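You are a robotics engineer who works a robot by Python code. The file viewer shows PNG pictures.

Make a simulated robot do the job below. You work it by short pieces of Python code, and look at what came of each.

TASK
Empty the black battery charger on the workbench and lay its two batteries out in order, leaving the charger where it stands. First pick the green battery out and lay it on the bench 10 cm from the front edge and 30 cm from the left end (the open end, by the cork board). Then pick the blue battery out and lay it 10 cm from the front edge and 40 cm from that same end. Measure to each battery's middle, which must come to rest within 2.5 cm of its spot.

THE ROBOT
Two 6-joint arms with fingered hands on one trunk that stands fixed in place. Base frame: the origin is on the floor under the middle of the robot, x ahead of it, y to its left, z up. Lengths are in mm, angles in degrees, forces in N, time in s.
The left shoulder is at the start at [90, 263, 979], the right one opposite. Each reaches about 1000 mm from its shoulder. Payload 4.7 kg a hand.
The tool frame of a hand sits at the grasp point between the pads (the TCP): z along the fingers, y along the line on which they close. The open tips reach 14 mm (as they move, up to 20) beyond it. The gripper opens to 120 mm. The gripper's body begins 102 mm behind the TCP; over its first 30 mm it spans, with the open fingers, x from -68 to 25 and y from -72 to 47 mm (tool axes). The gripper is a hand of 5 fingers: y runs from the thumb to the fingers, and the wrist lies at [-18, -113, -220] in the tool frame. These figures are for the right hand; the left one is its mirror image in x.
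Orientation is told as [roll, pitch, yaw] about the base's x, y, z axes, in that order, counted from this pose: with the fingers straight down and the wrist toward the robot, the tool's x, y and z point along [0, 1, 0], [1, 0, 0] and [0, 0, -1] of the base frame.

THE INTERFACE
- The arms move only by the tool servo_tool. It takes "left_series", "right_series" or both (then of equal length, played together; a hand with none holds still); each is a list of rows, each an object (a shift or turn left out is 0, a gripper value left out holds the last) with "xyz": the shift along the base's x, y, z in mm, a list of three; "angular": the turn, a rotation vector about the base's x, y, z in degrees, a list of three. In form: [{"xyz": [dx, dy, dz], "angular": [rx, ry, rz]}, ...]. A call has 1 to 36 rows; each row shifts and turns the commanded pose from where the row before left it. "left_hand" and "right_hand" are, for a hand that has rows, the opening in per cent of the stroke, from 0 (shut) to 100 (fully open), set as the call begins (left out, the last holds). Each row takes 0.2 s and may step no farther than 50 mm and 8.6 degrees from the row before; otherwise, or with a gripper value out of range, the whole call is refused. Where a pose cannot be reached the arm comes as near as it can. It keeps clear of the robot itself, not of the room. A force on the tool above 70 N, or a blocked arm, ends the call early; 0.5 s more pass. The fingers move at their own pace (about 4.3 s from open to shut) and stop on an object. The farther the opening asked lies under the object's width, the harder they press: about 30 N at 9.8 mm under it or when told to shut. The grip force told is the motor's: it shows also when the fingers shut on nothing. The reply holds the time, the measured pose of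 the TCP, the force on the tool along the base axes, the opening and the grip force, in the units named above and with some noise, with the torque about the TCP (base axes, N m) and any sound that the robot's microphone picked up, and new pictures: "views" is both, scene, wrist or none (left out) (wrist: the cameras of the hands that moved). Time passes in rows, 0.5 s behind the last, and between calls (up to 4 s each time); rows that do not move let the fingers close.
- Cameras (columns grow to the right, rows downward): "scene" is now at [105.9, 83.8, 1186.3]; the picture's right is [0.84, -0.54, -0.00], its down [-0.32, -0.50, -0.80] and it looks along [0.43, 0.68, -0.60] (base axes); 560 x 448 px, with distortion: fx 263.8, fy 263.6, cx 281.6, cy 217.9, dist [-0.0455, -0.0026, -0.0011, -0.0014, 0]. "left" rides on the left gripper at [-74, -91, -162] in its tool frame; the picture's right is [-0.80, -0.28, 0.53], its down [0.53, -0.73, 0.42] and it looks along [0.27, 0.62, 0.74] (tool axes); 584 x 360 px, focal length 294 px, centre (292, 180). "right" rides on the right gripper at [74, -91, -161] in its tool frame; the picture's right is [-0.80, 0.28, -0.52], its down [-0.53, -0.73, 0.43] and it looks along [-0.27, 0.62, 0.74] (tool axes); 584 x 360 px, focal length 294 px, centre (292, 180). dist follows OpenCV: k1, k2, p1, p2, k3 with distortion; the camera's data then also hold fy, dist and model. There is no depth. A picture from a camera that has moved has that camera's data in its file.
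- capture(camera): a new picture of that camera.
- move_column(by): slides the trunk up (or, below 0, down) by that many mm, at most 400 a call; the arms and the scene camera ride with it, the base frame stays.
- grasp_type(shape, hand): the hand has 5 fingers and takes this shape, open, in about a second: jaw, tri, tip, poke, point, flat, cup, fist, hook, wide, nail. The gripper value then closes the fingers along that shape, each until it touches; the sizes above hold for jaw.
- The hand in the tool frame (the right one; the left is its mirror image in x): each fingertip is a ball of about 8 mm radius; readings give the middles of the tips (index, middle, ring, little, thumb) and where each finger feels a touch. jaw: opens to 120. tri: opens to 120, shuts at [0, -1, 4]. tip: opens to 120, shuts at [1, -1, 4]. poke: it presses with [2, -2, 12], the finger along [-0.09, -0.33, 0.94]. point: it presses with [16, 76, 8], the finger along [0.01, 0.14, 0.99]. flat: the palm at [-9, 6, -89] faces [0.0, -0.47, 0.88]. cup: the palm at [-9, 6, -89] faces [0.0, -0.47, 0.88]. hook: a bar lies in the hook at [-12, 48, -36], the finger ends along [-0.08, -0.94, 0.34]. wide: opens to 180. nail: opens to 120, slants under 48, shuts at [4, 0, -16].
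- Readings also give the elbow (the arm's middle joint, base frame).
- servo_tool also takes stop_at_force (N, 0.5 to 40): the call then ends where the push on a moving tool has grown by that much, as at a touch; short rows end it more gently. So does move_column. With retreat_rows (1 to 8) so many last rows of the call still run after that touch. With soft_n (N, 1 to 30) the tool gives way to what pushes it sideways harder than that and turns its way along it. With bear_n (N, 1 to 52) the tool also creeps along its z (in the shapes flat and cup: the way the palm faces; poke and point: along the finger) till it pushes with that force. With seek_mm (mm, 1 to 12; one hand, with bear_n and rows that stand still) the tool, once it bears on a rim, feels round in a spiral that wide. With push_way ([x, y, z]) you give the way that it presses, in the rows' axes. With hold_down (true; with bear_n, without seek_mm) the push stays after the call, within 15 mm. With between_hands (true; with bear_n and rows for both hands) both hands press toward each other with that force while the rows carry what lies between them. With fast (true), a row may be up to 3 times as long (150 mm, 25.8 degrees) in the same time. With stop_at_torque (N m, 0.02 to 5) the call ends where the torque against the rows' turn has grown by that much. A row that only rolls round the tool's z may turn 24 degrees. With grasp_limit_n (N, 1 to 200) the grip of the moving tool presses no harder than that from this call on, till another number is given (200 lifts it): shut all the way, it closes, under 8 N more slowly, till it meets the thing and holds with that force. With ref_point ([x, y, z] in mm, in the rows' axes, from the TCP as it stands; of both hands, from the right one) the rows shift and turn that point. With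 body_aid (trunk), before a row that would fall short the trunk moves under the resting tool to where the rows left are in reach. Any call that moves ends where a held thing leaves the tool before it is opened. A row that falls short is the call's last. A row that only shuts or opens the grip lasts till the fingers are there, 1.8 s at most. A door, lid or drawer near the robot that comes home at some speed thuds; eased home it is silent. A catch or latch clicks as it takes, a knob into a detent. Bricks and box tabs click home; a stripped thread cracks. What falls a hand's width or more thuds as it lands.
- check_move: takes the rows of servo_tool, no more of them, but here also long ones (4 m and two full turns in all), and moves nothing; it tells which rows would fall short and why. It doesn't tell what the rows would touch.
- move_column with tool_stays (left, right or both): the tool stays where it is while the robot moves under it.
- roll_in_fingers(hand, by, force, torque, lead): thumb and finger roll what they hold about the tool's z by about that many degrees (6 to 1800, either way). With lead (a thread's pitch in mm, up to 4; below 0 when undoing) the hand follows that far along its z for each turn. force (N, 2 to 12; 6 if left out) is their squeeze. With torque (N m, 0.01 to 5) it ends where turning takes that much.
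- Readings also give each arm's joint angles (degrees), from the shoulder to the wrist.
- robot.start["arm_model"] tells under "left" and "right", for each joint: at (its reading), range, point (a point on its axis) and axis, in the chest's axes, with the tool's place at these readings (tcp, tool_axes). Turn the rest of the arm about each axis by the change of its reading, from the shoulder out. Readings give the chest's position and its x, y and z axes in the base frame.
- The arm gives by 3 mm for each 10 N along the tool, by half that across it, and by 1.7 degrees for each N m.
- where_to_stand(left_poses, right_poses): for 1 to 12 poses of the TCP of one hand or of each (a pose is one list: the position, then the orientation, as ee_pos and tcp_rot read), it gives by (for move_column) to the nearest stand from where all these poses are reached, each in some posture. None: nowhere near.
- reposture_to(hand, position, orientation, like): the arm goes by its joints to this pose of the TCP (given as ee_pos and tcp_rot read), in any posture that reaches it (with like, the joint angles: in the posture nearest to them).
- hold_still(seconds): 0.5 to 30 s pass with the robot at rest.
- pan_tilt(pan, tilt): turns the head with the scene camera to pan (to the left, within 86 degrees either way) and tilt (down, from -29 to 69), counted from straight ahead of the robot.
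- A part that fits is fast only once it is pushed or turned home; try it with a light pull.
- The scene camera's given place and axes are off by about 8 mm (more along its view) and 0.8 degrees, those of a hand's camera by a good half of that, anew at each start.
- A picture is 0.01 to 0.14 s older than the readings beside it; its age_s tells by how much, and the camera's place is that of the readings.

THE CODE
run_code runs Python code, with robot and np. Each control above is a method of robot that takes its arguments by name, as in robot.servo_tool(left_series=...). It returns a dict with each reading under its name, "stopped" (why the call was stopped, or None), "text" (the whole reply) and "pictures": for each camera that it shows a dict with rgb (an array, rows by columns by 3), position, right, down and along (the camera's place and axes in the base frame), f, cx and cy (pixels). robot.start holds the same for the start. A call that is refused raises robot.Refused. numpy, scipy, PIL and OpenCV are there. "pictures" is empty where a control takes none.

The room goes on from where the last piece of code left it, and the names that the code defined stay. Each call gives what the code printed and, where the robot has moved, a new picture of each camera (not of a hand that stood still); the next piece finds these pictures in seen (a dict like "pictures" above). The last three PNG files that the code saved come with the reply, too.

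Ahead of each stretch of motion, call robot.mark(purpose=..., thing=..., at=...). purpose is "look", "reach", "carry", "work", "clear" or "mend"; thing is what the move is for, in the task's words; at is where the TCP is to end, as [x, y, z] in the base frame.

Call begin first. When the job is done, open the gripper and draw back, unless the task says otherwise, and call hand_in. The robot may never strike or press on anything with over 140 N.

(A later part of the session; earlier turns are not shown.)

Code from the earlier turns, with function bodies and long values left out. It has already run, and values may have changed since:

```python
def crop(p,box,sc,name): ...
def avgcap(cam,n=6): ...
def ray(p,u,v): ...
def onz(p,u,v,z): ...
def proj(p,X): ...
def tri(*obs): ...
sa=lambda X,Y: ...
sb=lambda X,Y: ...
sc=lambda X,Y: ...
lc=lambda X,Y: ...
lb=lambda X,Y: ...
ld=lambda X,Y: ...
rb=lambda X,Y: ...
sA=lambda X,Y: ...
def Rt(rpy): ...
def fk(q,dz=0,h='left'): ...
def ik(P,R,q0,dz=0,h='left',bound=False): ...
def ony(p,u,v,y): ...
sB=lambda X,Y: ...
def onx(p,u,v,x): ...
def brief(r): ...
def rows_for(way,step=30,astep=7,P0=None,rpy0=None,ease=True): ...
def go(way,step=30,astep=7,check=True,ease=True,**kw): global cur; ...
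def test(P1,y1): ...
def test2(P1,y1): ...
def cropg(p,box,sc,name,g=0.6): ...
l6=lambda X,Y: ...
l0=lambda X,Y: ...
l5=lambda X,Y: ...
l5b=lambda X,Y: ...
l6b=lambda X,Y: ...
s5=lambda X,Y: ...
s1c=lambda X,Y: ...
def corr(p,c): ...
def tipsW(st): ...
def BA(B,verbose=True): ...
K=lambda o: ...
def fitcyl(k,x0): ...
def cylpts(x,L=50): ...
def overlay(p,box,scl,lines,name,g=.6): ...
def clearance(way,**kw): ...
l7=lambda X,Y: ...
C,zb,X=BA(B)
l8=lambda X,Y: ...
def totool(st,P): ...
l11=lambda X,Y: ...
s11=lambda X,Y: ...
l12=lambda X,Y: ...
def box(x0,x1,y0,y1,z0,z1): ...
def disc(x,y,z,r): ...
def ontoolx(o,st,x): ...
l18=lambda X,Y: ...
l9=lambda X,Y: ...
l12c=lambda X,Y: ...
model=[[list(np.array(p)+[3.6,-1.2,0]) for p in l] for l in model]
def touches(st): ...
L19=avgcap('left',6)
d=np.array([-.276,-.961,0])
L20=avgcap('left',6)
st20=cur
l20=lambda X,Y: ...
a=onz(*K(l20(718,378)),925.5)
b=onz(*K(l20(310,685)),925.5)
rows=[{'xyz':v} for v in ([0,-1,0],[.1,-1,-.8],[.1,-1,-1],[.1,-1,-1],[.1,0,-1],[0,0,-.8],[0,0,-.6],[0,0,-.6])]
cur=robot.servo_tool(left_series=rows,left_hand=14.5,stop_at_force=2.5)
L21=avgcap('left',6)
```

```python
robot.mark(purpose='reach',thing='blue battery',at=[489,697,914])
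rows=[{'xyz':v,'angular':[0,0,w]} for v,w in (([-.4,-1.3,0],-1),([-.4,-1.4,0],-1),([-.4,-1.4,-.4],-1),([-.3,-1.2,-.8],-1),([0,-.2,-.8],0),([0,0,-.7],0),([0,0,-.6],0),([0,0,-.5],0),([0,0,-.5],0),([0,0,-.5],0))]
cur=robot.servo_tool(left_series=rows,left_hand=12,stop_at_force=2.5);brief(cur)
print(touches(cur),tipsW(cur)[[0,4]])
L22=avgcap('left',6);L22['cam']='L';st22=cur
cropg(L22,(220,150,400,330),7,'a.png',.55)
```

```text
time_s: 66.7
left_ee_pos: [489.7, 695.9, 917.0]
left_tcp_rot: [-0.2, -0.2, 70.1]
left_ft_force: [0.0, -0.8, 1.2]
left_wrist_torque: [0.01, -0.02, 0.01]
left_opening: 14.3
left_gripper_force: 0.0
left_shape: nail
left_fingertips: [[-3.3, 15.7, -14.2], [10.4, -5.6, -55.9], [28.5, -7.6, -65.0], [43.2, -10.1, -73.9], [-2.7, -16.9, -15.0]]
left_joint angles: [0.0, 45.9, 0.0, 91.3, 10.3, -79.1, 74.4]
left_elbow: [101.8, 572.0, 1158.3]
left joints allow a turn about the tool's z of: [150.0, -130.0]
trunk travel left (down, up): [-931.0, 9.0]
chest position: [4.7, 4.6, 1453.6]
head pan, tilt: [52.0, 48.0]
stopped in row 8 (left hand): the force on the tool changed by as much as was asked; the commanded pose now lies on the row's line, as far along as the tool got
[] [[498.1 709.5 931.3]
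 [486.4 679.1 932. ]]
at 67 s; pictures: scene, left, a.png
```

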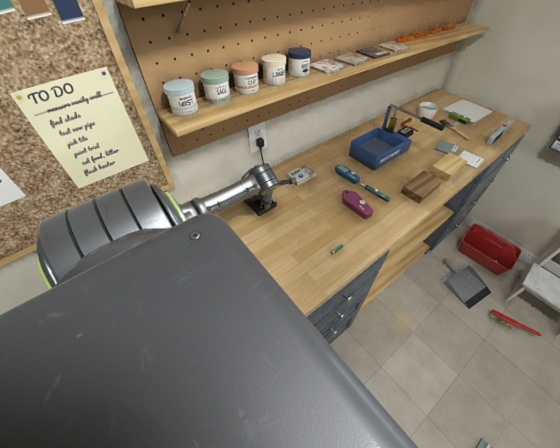

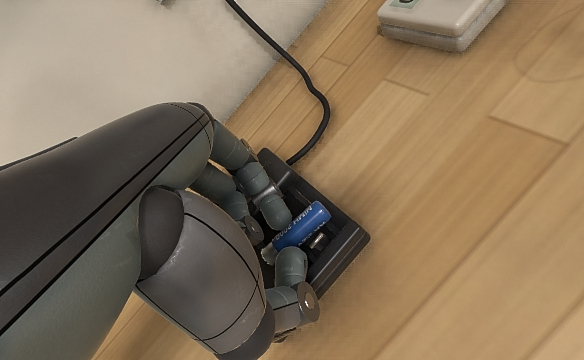

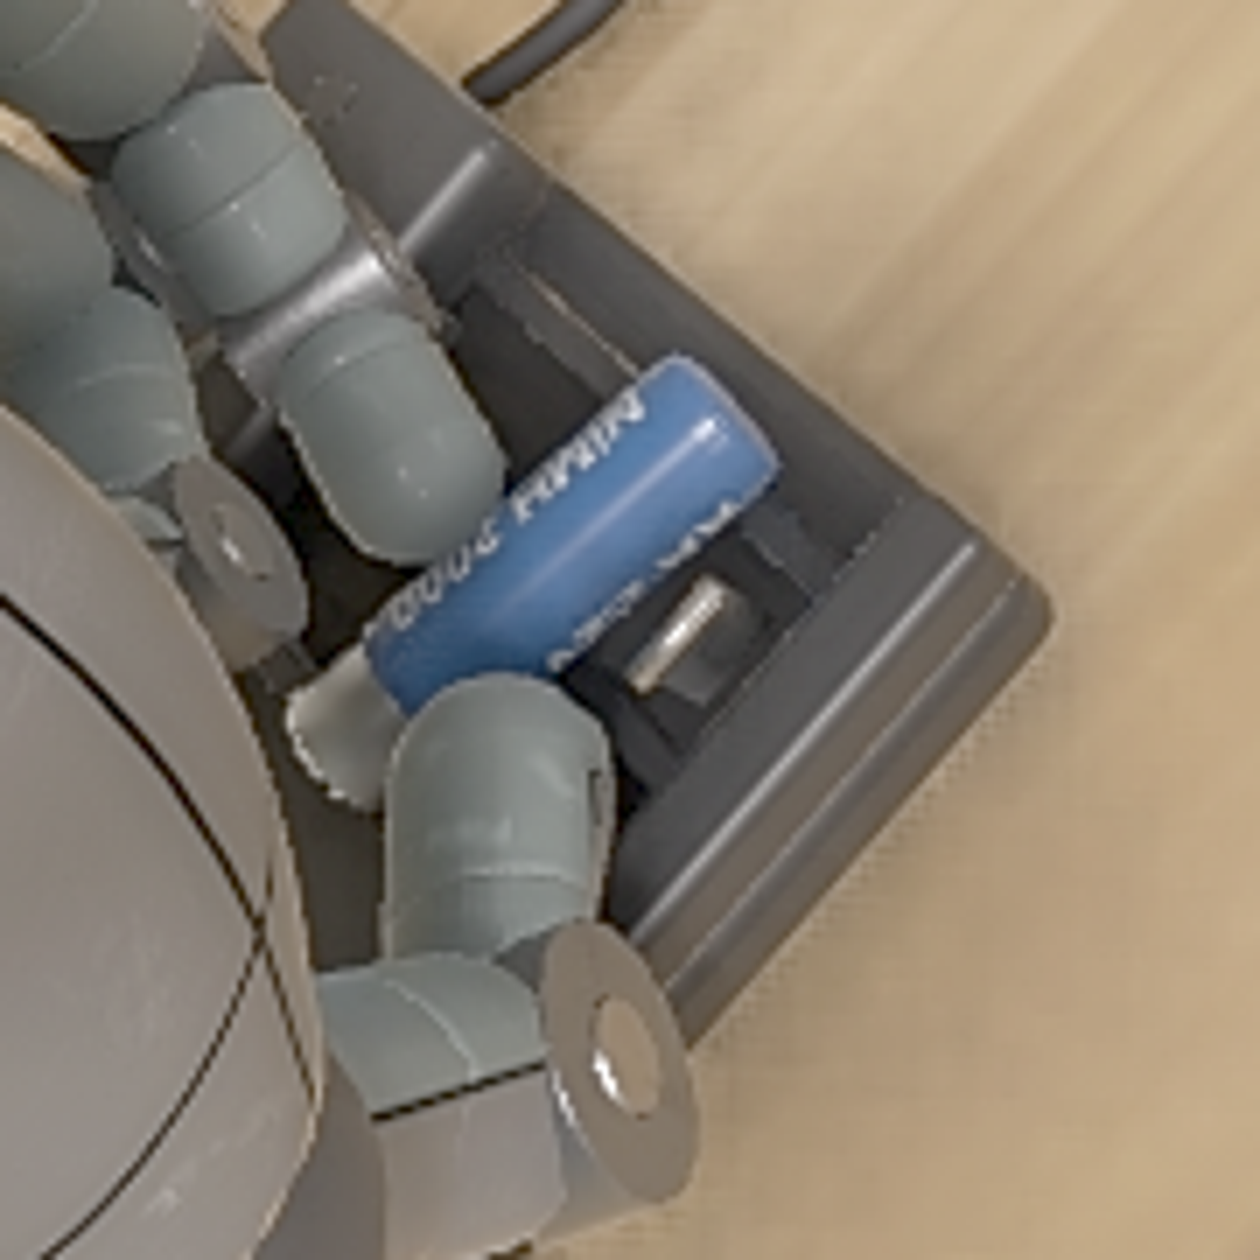

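```python
l22=lambda X,Y:(L22,220+X/7,150+Y/7)
a=onz(*K(l22(730,408)),925.5);b=onz(*K(l22(330,757)),925.5);print(a,b,np.degrees(np.arctan2(*(a-b)[[1,0]])),totool(st22,(a+b)/2),'spring',onz(*K(l22(640,680)),928.5),'lip back',onz(*K(l22(650,795)),923),'housing',onz(*K(l22(420,230)),928))
cur=robot.servo_tool(left_series=[{'xyz':[0,.3,0]}]*2+[{'xyz':[0,0,0]}]*2,bear_n=3);brief(cur)
print(touches(cur),tipsW(cur)[[0,4]])
L23=avgcap('left',6);L23['cam']='L';st23=cur
cropg(L23,(220,150,400,330),7,'a.png',.55)
```

```text
[520.5 691.3 925.5] [471.9 698.9 925.5] -8.892236565478514 [-6.4  1.5 -8.5] spring [498.9 677.9 928.5] lip back [491.9 673.2 923. ] housing [512.5 732.3 928. ]
time_s: 67.6
left_ee_pos: [488.8, 695.7, 916.0]
left_tcp_rot: [-0.2, -0.3, 70.1]
left_ft_force: [0.5, -1.9, 3.2]
left_mean force: [-0.19, -0.55, 3.5]
left_wrist_torque: [0.14, -0.09, 0.01]
left_opening: 14.5
left_gripper_force: 0.0
left_shape: nail
left_fingertips: [[-3.3, 15.4, -15.2], [10.4, -5.6, -55.9], [28.5, -7.6, -65.0], [43.2, -10.1, -73.9], [-2.7, -16.9, -15.0]]
left_touch: [[0.5, 39.4, -16.7], -, -, -, -]
left_joint angles: [-0.1, 46.0, 0.0, 91.1, 10.2, -78.8, 74.4]
left_elbow: [101.8, 572.0, 1158.3]
left joints allow a turn about the tool's z of: [150.0, -120.0]
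trunk travel left (down, up): [-931.0, 9.0]
chest position: [5.6, 3.0, 1454.3]
head pan, tilt: [52.0, 48.0]
[array([501.7, 732.9, 932.9]), None, None, None, None] [[497.1 709.  931.3]
 [485.5 678.8 930.9]]
at 68 s; pictures: scene, a.png
```

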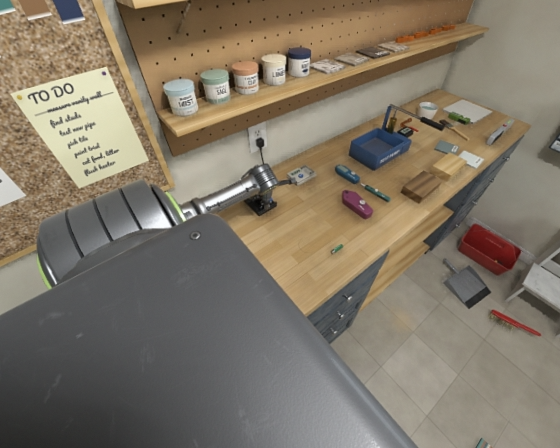

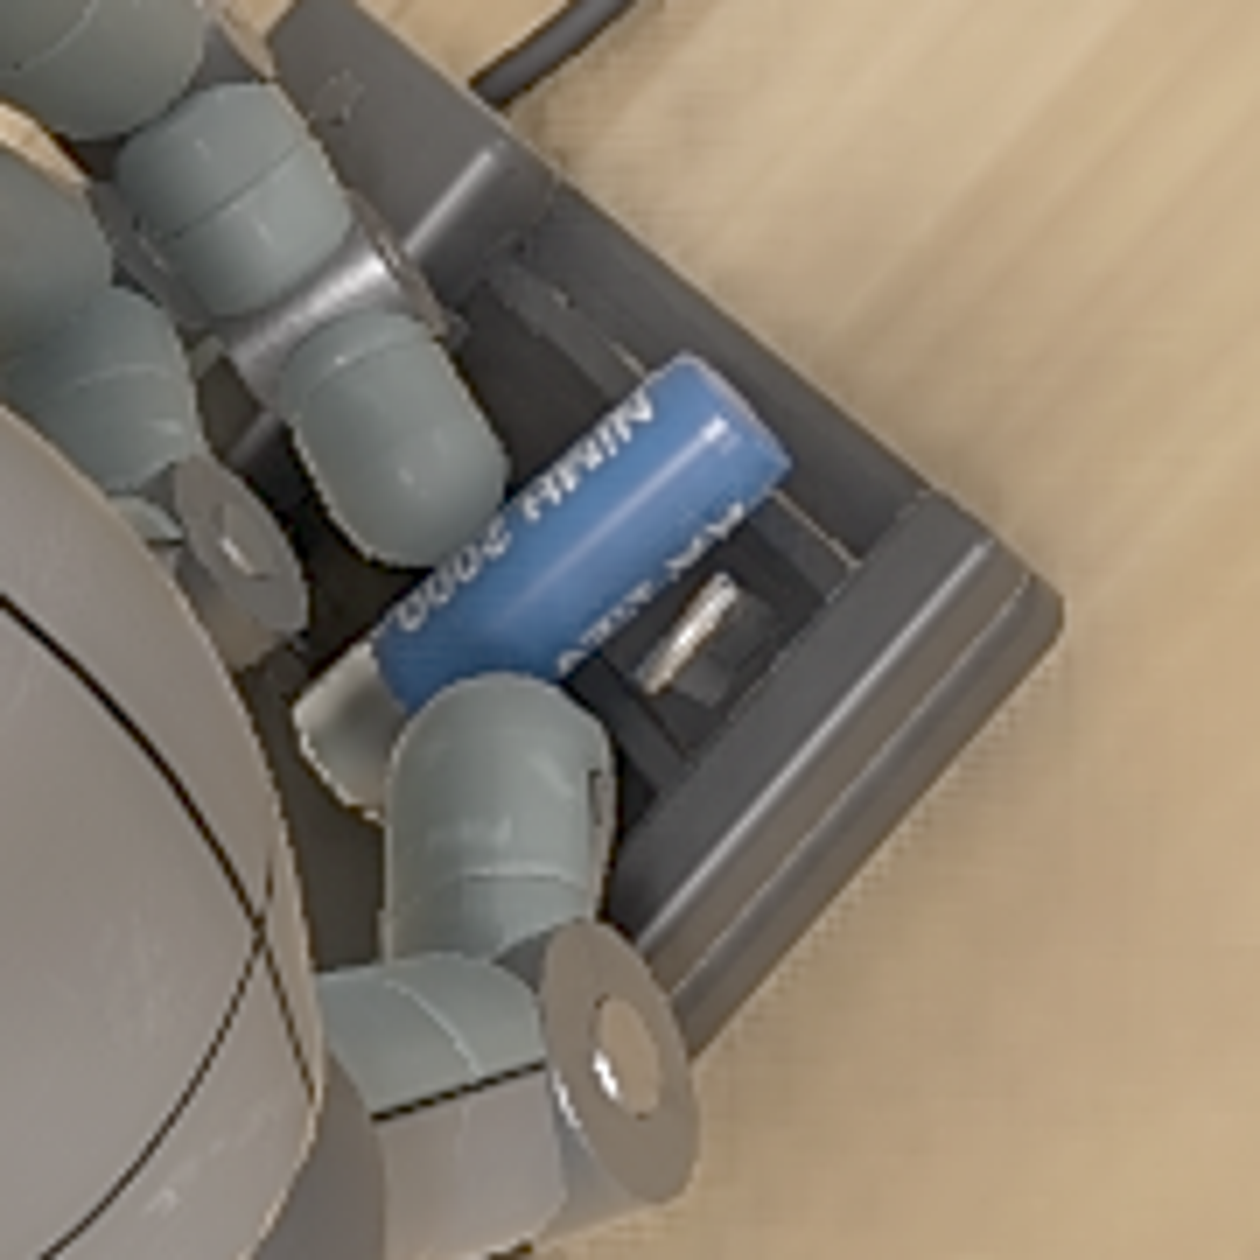

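```python
cur=robot.servo_tool(left_series=[{'xyz':[0.2,-.8,-.2],'angular':[0,0,.5]}]*2+[{'xyz':[0,0,0]}],bear_n=3);print(cur['left_ee_pos'],cur['left_ft_force'],cur.get('left_touch'),touches(cur),tipsW(cur)[[0,4]])
cur=robot.servo_tool(left_series=[{'xyz':[0,0,-.3]}]*3+[{'xyz':[0,0,0]}]*3,left_hand=0,grasp_limit_n=5,bear_n=3);brief(cur)
print(touches(cur),tipsW(cur)[[0,4]])
L24=avgcap('left',6);L24['cam']='L';st24=cur
cropg(L24,(220,150,400,330),7,'a.png',.55)
```

```text
[490.6, 696.2, 915.4] [-0.5, 0.5, 2.5] [[2.3, 40.4, -20.8], None, None, None, [-7.4, -20.7, -7.8]] [array([501.5, 735. , 936.5]), None, None, None, array([490.8, 674.2, 923. ])] [[498.  710.2 930.5]
 [487.9 678.7 932.1]]
time_s: 70.3
left_ee_pos: [488.8, 696.2, 913.7]
left_tcp_rot: [-0.2, -0.3, 71.2]
left_ft_force: [0.1, 0.5, 3.2]
left_mean force: [-0.52, 0.18, 3.47]
left_wrist_torque: [-0.06, 0.01, 0.0]
left_opening: 10.5
left_gripper_force: 4.3
left_shape: nail
left_fingertips: [[-4.1, 13.0, -15.4], [9.6, -3.7, -67.5], [29.7, -7.1, -75.9], [44.6, -6.3, -81.7], [-3.1, -14.3, -17.3]]
left_touch: [[-4.7, 7.2, -14.0], -, -, -, [-1.2, -12.1, -11.0]]
left_joint angles: [0.3, 45.4, 0.0, 90.8, 9.6, -79.5, 75.1]
left_elbow: [103.2, 570.3, 1156.0]
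left joints allow a turn about the tool's z of: [150.0, -120.0]
trunk travel left (down, up): [-931.0, 9.0]
chest position: [5.4, 3.0, 1454.3]
head pan, tilt: [52.0, 48.0]
[array([495.5, 701.4, 927.8]), None, None, None, array([486. , 684.3, 924.6])] [[496.8 707.1 929.2]
 [487.  681.6 930.9]]
at 70 s; pictures: scene, left, a.png
```

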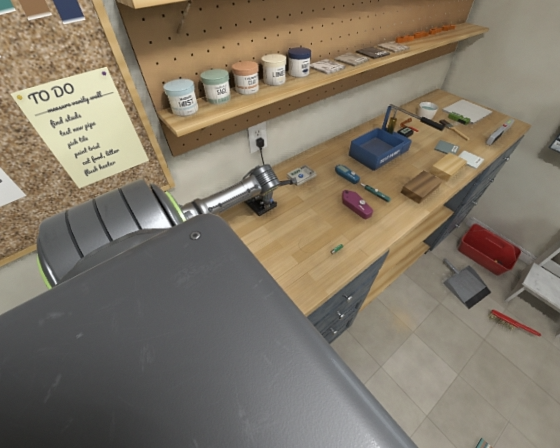

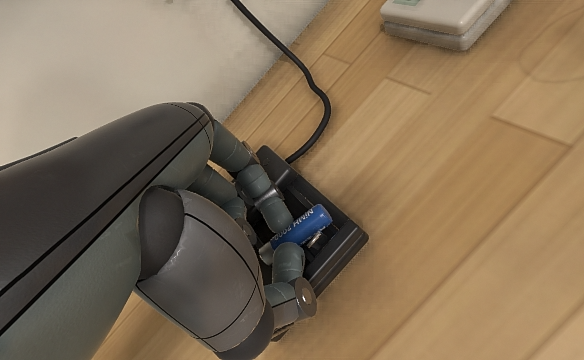

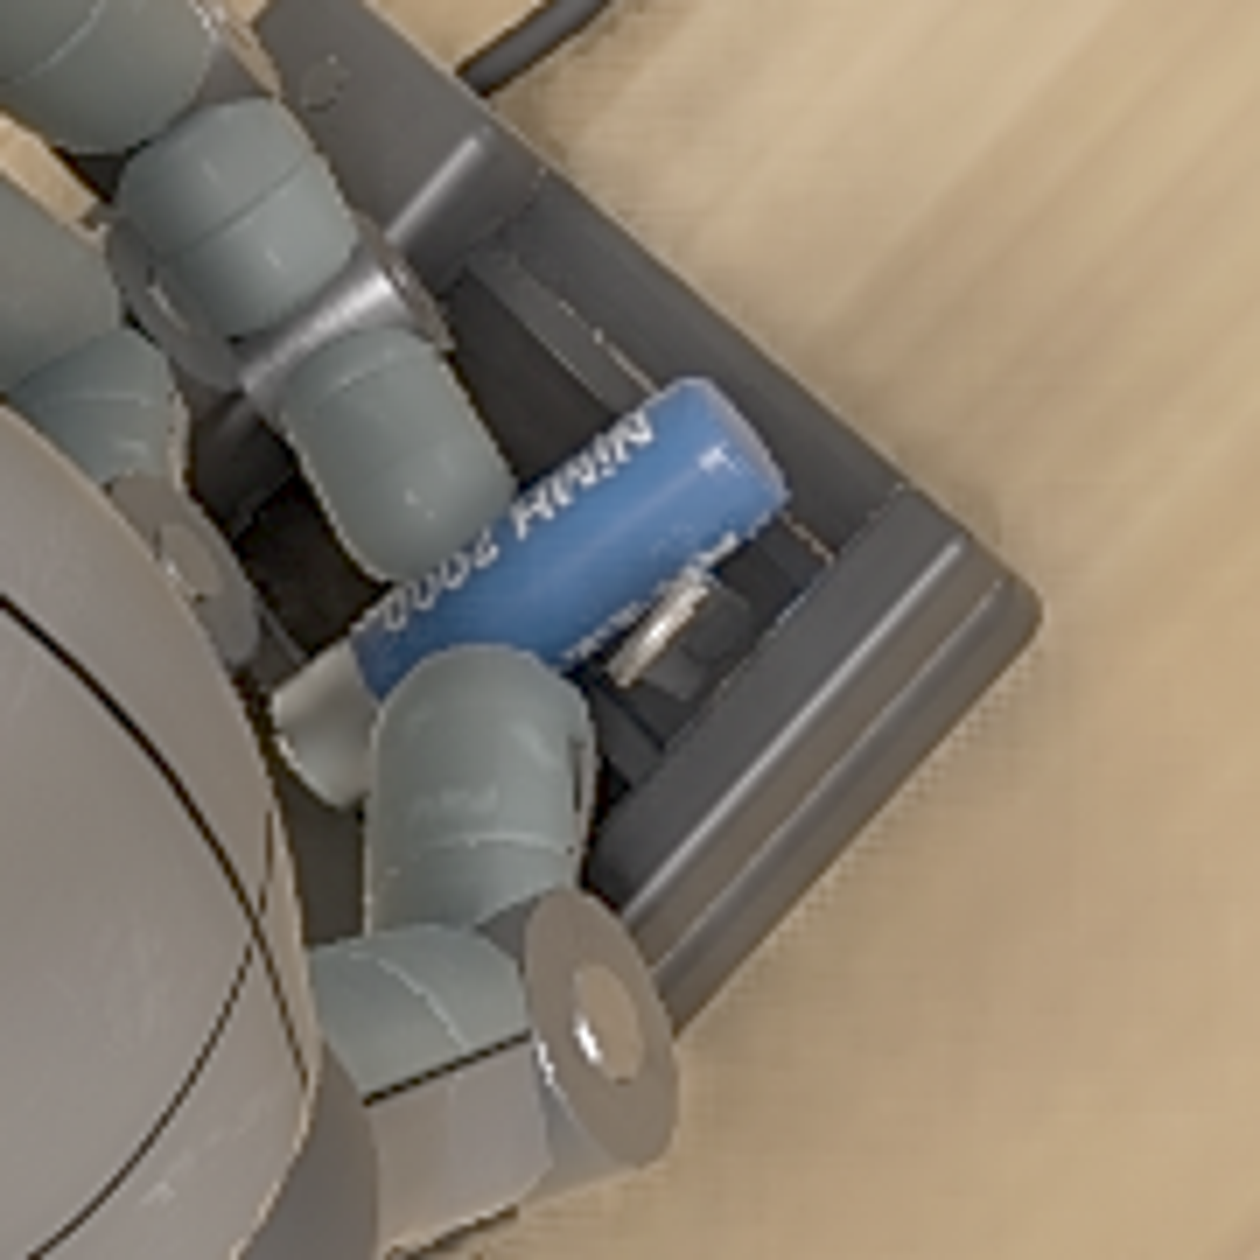

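```python
robot.mark(purpose='carry',thing='blue battery',at=[655,374,893])
cur=robot.servo_tool(left_series=[{'xyz':v} for v in ([0,.2,2],[0,.5,4],[0,0,6],[0,0,7])],views='wrist');brief(cur)
L25=cur['pictures']['left'];L25['cam']='L';st25=cur
cropg(L25,(220,150,400,330),7,'a.png',.55)
```

```text
time_s: 71.6
left_ee_pos: [489.7, 695.3, 931.0]
left_tcp_rot: [-0.2, -0.4, 71.2]
left_ft_force: [0.1, 0.3, -0.7]
left_wrist_torque: [-0.04, -0.02, 0.0]
left_opening: 10.1
left_gripper_force: 5.2
left_shape: nail
left_fingertips: [[-3.5, 13.2, -15.7], [9.6, -3.7, -67.5], [28.1, -5.9, -76.3], [44.6, -6.3, -81.7], [-3.1, -14.3, -17.3]]
left_touch: [[-0.9, 6.1, -9.2], -, -, -, [-0.5, -6.9, -10.0]]
left_joint angles: [0.1, 47.1, 0.0, 93.2, 11.1, -81.7, 75.7]
left_elbow: [104.0, 578.8, 1166.4]
left joints allow a turn about the tool's z of: [160.0, -70.0]
trunk travel left (down, up): [-931.0, 9.0]
chest position: [5.7, 4.9, 1454.6]
head pan, tilt: [52.0, 48.0]
at 72 s; pictures: scene, left, a.png
```

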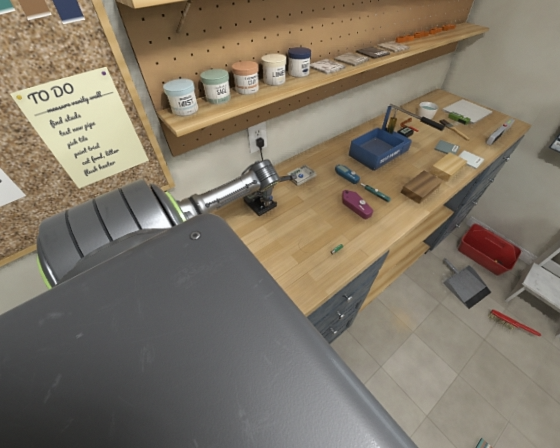

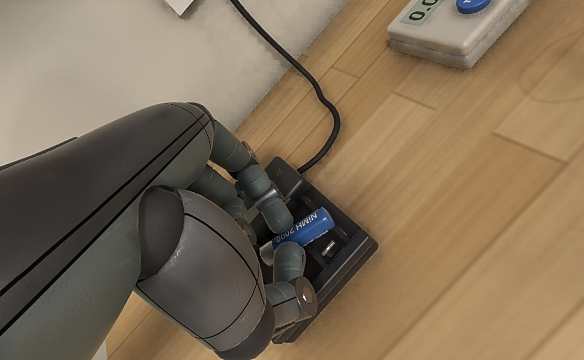

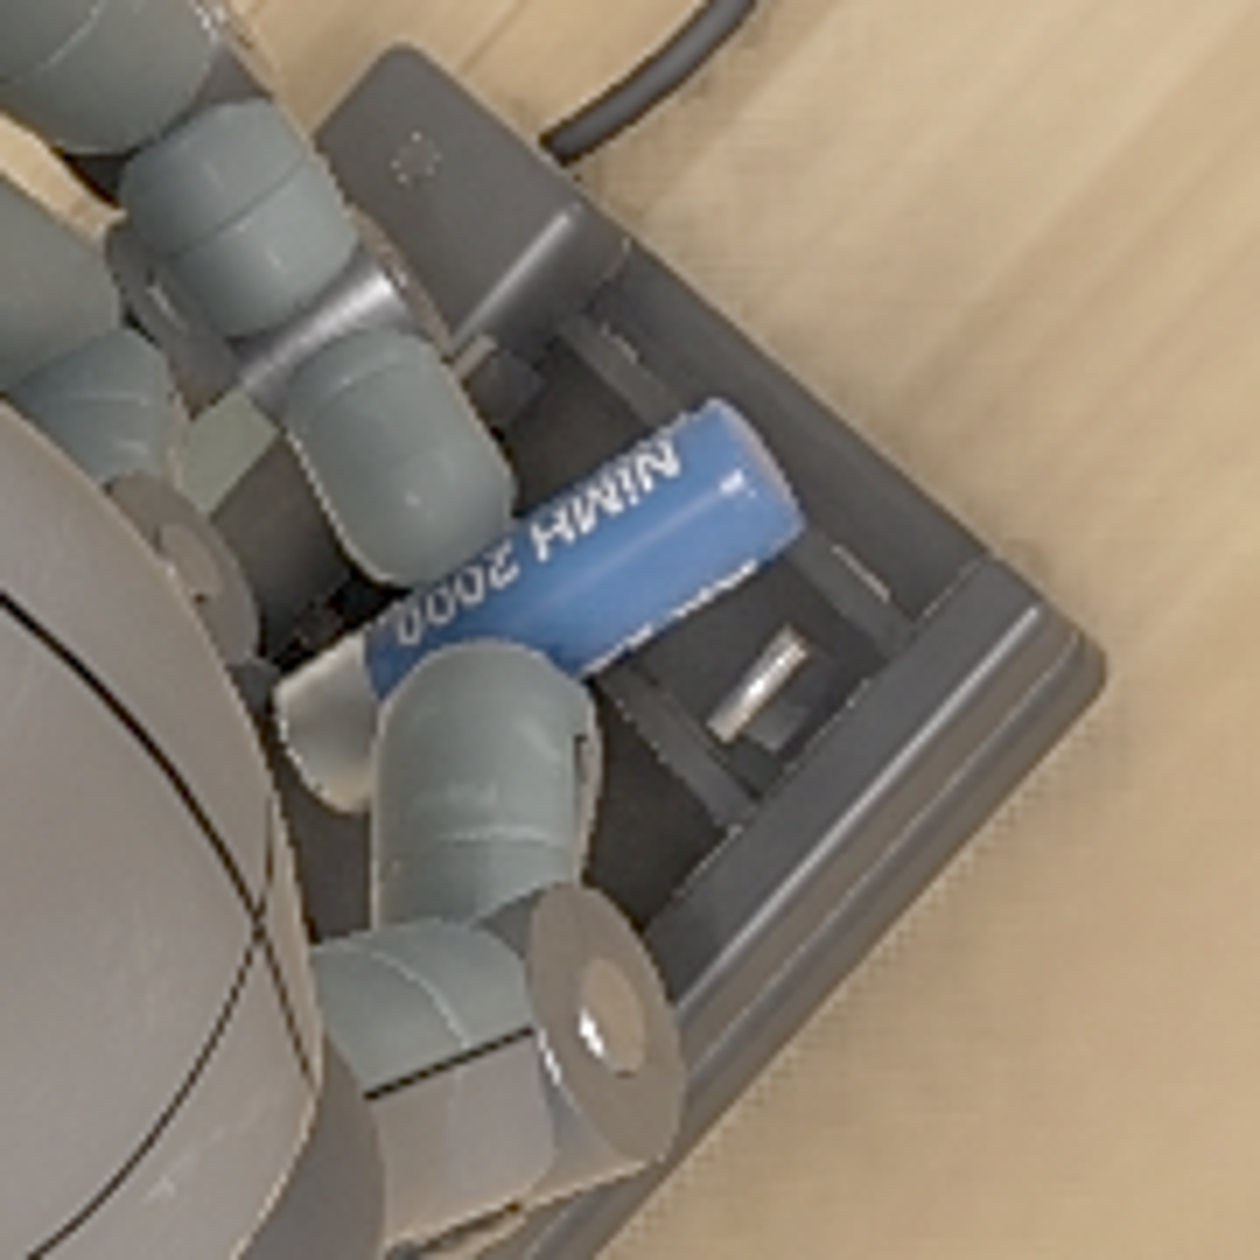

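```python
rows=[{'xyz':[1,-7,3]},{'xyz':[3,-17,1]},{'xyz':[5,-22,-2]},{'xyz':[9,-23,-10]},{'xyz':[12,-22,-10]}]
P0=np.array(cur['left_ee_pos'])+np.sum([r_['xyz'] for r_ in rows],0)
D=np.array([654.5,374,903])-P0
fr=np.array([1,1.1,1.1,1.1,1.1,1.1,1.05,.95,.75,.5,.22]);fr/=fr.sum()
dz=np.array([-4,-1,0,0,0,0,0,0,-1,-1,-1.]);dz*=D[2]/dz.sum()
rows+=[{'xyz':[float(D[0]*f),float(D[1]*f),float(z)],'angular':[0,0,float(18.8*f)]} for f,z in zip(fr,dz)]
t=robot.check_move(left_series=rows)['text'];print(t,P0)
if 'would fall short' not in t:
    cur=robot.servo_tool(left_series=rows,views='wrist');brief(cur)
    L26=cur['pictures']['left'];L26['cam']='L';st26=cur
    cropg(L26,(220,150,400,330),7,'a.png',.8)
```

```text
every row is in reach
left fingertips at the last pose, as now bent (base frame): [[658.0, 388.0, 920.0], [644.0, 371.0, 972.0], [625.0, 369.0, 981.0], [610.0, 368.0, 987.0], [657.0, 361.0, 922.0]] [519.7 604.3 913. ]
time_s: 75.2
left_ee_pos: [654.9, 375.8, 904.3]
left_tcp_rot: [0.0, -0.3, 89.7]
left_ft_force: [0.4, 0.2, -0.5]
left_wrist_torque: [-0.03, 0.03, 0.04]
left_opening: 10.0
left_gripper_force: 4.4
left_shape: nail
left_fingertips: [[-3.5, 13.2, -15.7], [9.6, -3.7, -67.5], [28.1, -5.9, -76.3], [44.6, -6.3, -81.7], [-3.1, -14.3, -17.3]]
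left_touch: [[0.2, 5.8, -8.8], -, -, -, [0.5, -7.6, -8.8]]
left_joint angles: [28.0, 6.2, 0.0, 74.7, -30.7, -102.8, 88.1]
left_elbow: [305.4, 294.4, 1094.7]
left joints allow a turn about the tool's z of: [220.0, -40.0]
trunk travel left (down, up): [-931.0, 9.0]
chest position: [6.8, 2.1, 1453.9]
head pan, tilt: [52.0, 48.0]
at 75 s; pictures: scene, left, a.png
```

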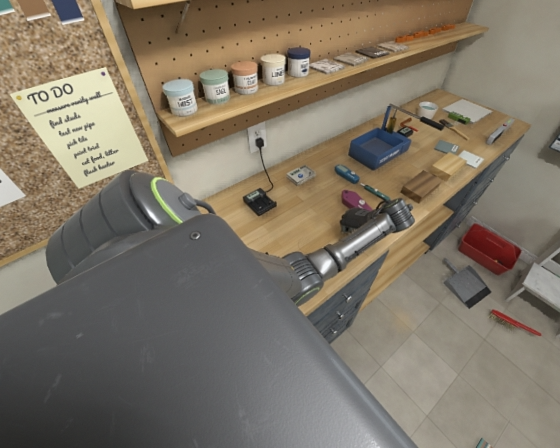

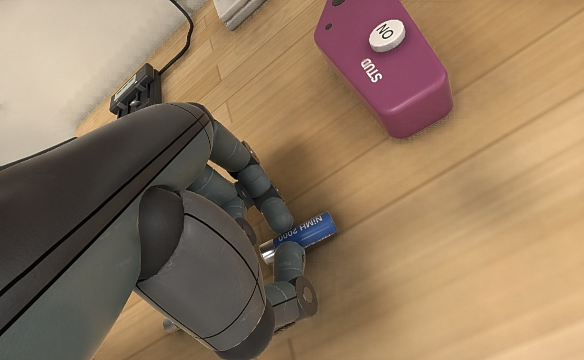

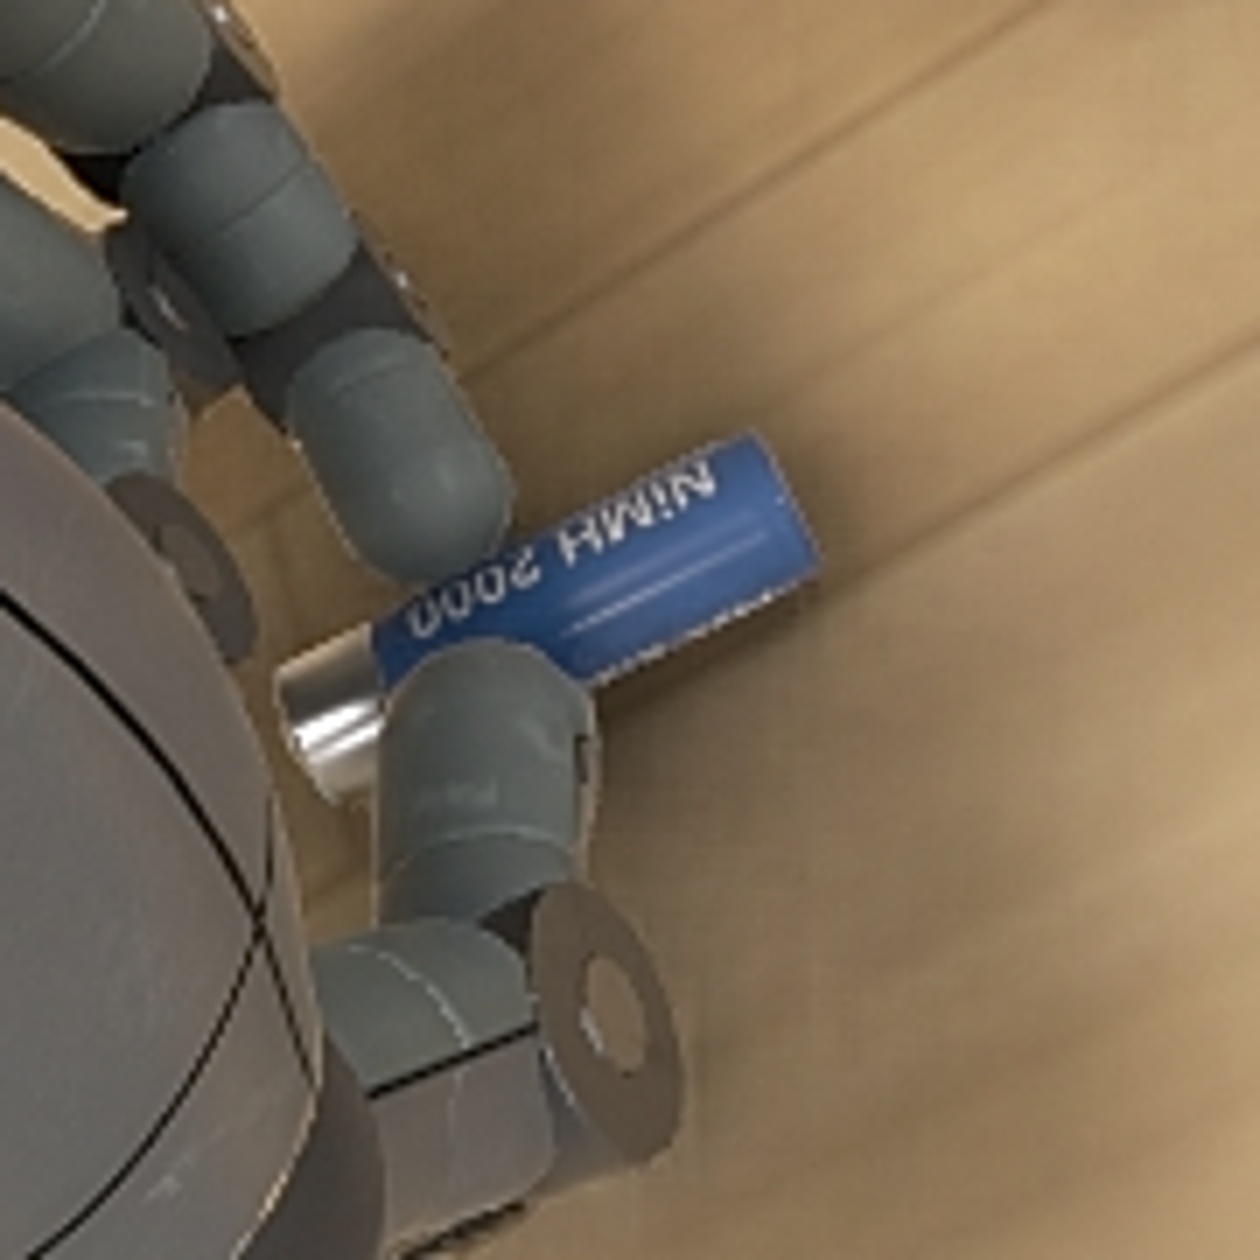

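```python
cur=robot.servo_tool(left_series=[{'xyz':[0,y,-z]} for y,z in ((-.8,2),(-.7,2),(0,1.5),(0,1.2),(0,1),(0,.8),(0,.7),(0,.6),(0,.6),(0,.6))],stop_at_force=2,views='wrist');brief(cur)
cropg(cur['pictures']['left'],(220,150,400,330),5,'a.png',.8)
if cur['left_ee_pos'][2]<900:
    robot.mark(purpose='clear',thing='blue battery',at=[655,374,925])
    cur=robot.servo_tool(left_series=[{'xyz':[0,0,0]}]*2,left_hand=20);brief(cur)
    L27=avgcap('left',4);L27['cam']='L';st27=cur
    cropg(L27,(220,150,400,330),5,'b.png',.8)
```

```text
time_s: 77.2
left_ee_pos: [653.9, 372.0, 897.3]
left_tcp_rot: [-0.1, -0.3, 89.7]
left_ft_force: [-0.2, 0.1, 1.9]
left_wrist_torque: [0.03, -0.02, 0.0]
left_opening: 10.1
left_gripper_force: 5.5
left_shape: nail
left_fingertips: [[-3.5, 13.2, -15.7], [9.6, -3.7, -67.5], [28.1, -5.9, -76.3], [44.6, -6.3, -81.7], [-3.1, -14.3, -17.3]]
left_touch: [[-0.4, 5.9, -10.5], -, -, -, [0.4, -6.4, -10.5]]
left_joint angles: [28.0, 5.9, 0.0, 73.5, -30.8, -101.8, 88.9]
left_elbow: [306.7, 290.4, 1093.5]
left joints allow a turn about the tool's z of: [210.0, -70.0]
trunk travel left (down, up): [-931.0, 9.0]
chest position: [6.5, 2.2, 1453.8]
head pan, tilt: [52.0, 48.0]
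stopped in row 8 (left hand): the force on the tool changed by as much as was asked; the commanded pose now lies on the row's line, as far along as the tool got
time_s: 79.1
left_ee_pos: [653.6, 372.2, 897.4]
left_tcp_rot: [-0.1, -0.3, 89.7]
left_ft_force: [0.1, -0.3, 0.7]
left_mean force: [0.05, 0.24, -0.06]
left_wrist_torque: [0.05, 0.03, 0.03]
left_opening: 24.2
left_gripper_force: 0.1
left_shape: nail
left_fingertips: [[-3.5, 20.1, -15.0], [9.8, -3.7, -57.2], [30.0, -9.3, -65.7], [43.4, -8.8, -73.9], [-2.8, -22.2, -15.2]]
left_joint angles: [28.0, 5.9, 0.0, 73.6, -30.9, -101.8, 88.8]
left_elbow: [306.7, 290.4, 1093.5]
left joints allow a turn about the tool's z of: [210.0, -70.0]
trunk travel left (down, up): [-931.0, 9.0]
chest position: [6.7, 2.3, 1453.9]
head pan, tilt: [52.0, 48.0]
at 79 s; pictures: scene, left, a.png, b.png
```

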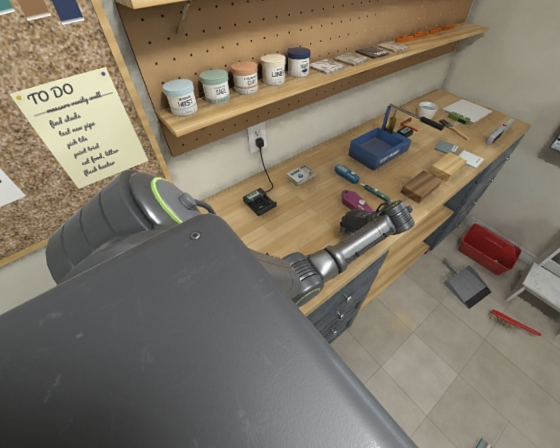

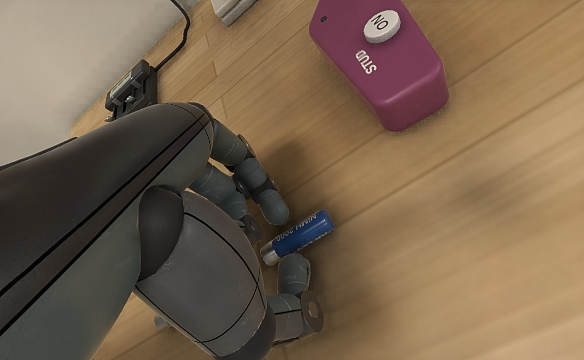

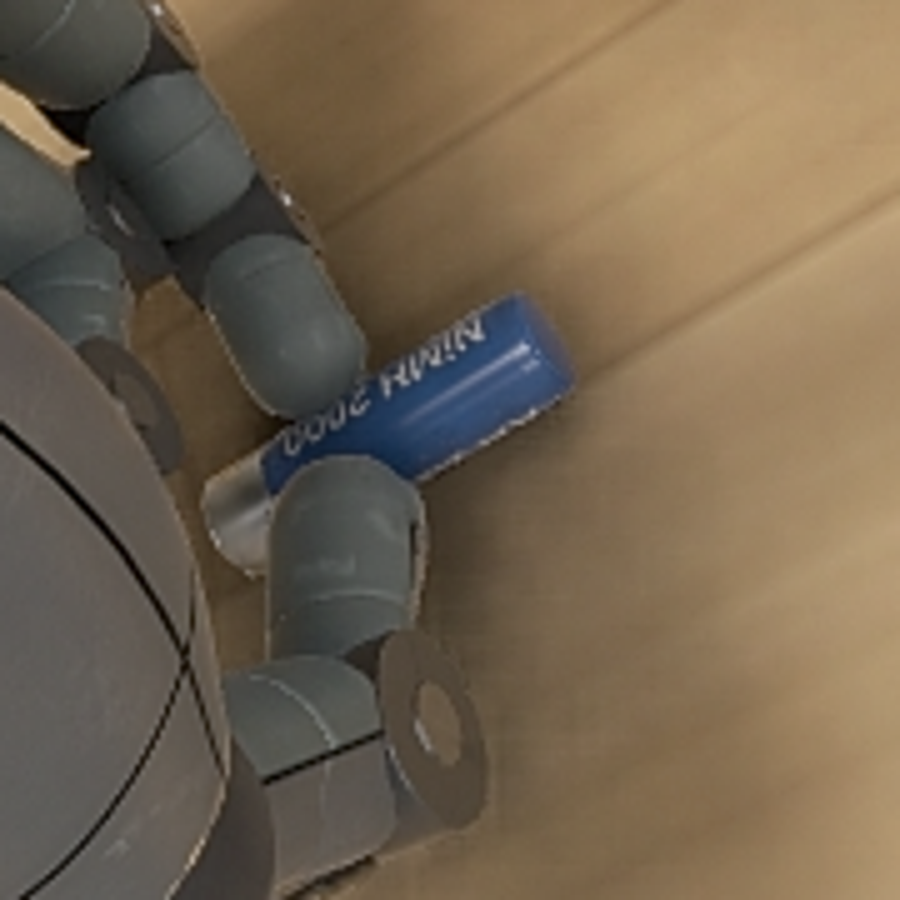

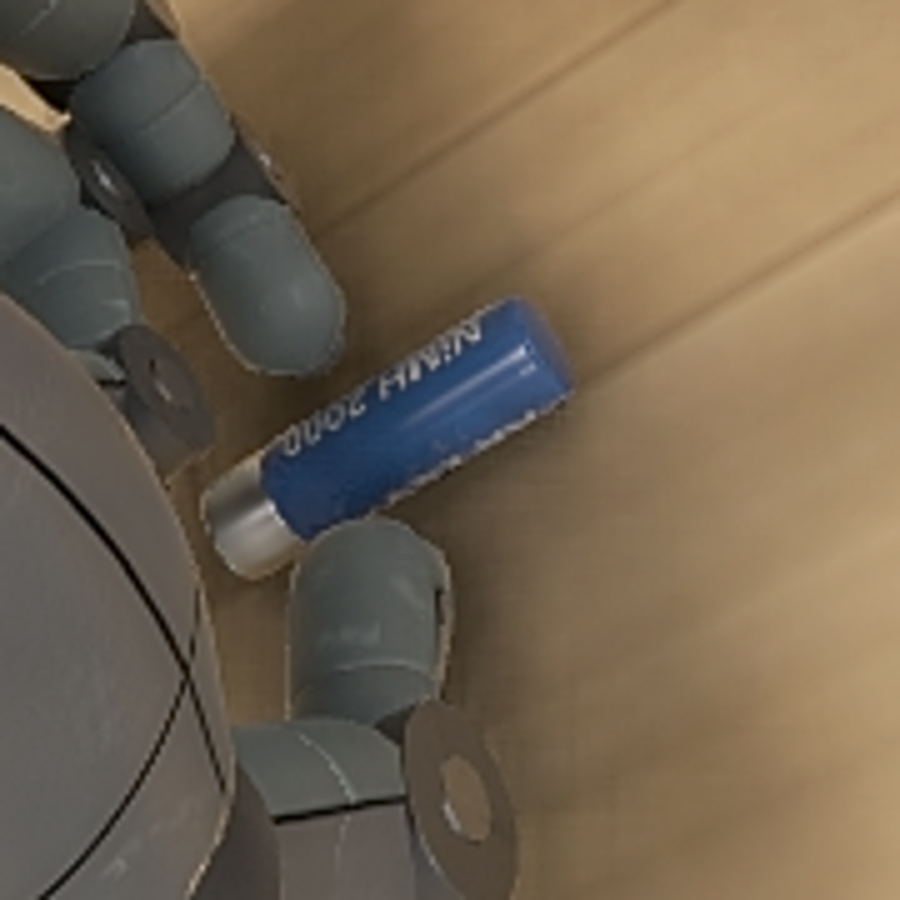

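```python
robot.mark(purpose='clear',thing='blue battery',at=[630,410,1030])
cur=robot.servo_tool(left_series=[{'xyz':[0,0,z]} for z in (4,10,16,20)])
r=go([[630,410,1030,0,0,50]],left_hand=100,step=20,astep=7)
L28=avgcap('left',6);L28['cam']='L';S28=avgcap('scene',8);S28['cam']='S'
cropg(S28,(220,150,420,310),7,'a.png',.9)
```

```text
time_s: 82.7
left_ee_pos: [629.7, 410.9, 1031.2]
left_tcp_rot: [0.3, 0.0, 50.2]
left_ft_force: [-0.4, 0.9, 0.7]
left_wrist_torque: [-0.01, -0.02, -0.03]
left_opening: 110.2
left_gripper_force: 0.0
left_shape: nail
left_fingertips: [[-0.3, 68.4, 3.3], [10.6, -3.8, -55.8], [29.0, -9.1, -65.6], [43.4, -8.8, -73.9], [0.6, -69.2, 2.9]]
left_joint angles: [21.1, 17.6, 0.0, 106.8, -12.1, -104.4, 48.2]
left_elbow: [257.8, 382.5, 1090.3]
left joints allow a turn about the tool's z of: [160.0, -20.0]
trunk travel left (down, up): [-931.0, 9.0]
chest position: [5.4, 3.3, 1454.1]
head pan, tilt: [52.0, 48.0]
at 87 s; pictures: scene, left, a.png
```

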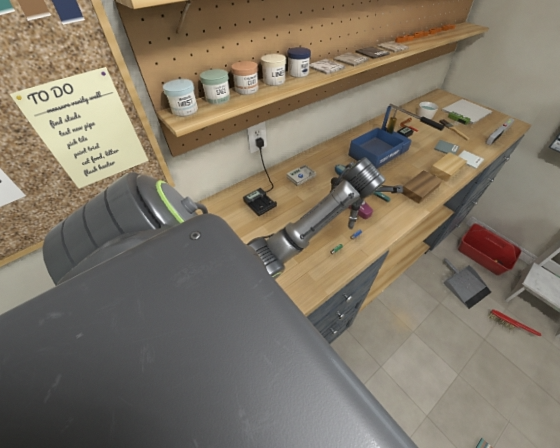

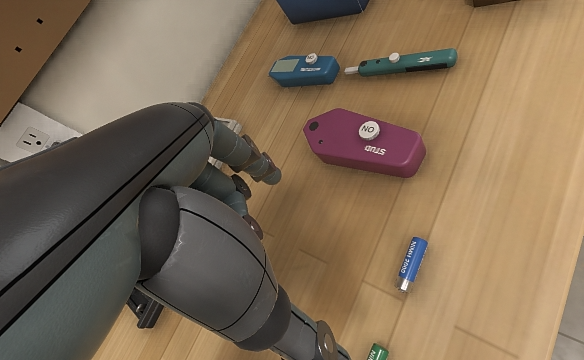

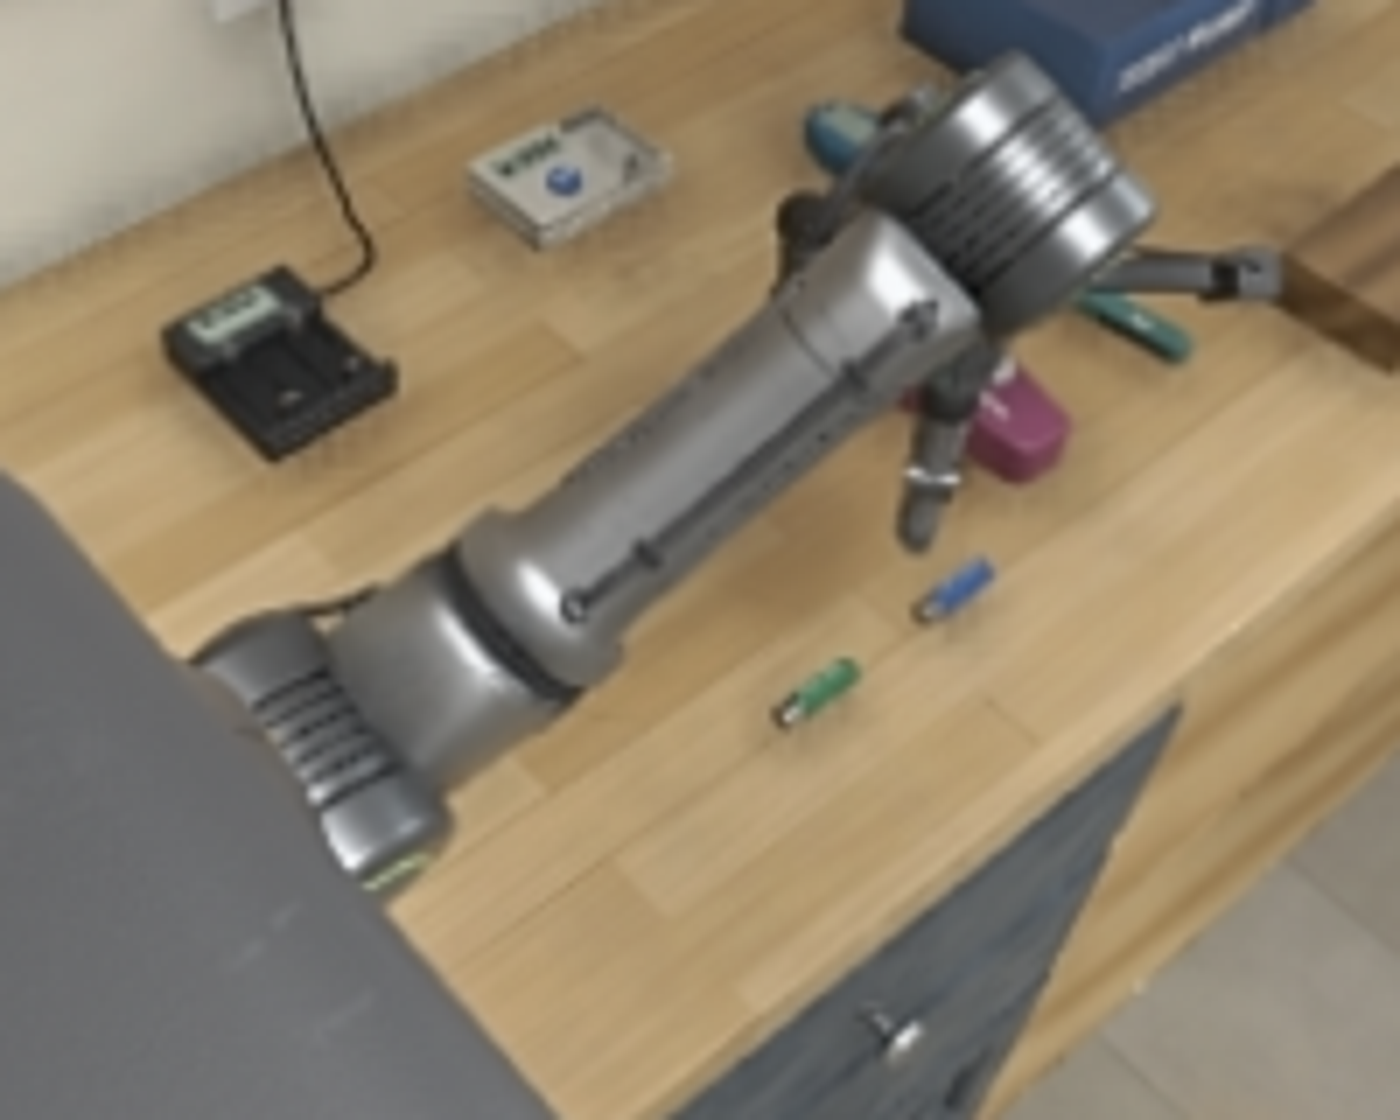

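```python
s28=lambda X,Y:(S28,220+X/7-.5,150+Y/7-.5)
le=[onz(*K(o),900)[0] for o in (sb(650,826),sb(115,232),sb(372,505),l6b(553,830),l6b(565,895))]
fe=[onz(*K(o),900)[1] for o in (sb(650,826),lb(1460,785),lb(1000,270),l5b(1458,365),(L28,553,359),(L28,583,206))]
print(np.array(le),np.array(fe));e=np.array([np.mean(le),np.mean(fe)])
print('green',onz(*K(s28(816,693)),907)[:2]-e,onz(*K((L28,381,349)),907)[:2]-[24.5,0]-e)
print('blue',onz(*K(s28(953,592)),907)[:2]-e,onz(*K((L28,412,265)),907)[:2]-e)
print('charger corner',onz(*K(s28(275,465)),900),'was',X['FLb'])
```

```text
[257.7 258.8 260.9 262.4 263.1] [270.6 273.2 273.1 273.7 270.5 275.8]
green [299.8  99.3] [301.5  99. ]
blue [399.4 100. ] [401.7  99.7]
charger corner [440.8 665.4 900. ] was [436.  667.8 900.5]
at 87 s; pictures: none, as the robot has not moved
```

Request:
hand_in()

```text
Handed in.
```

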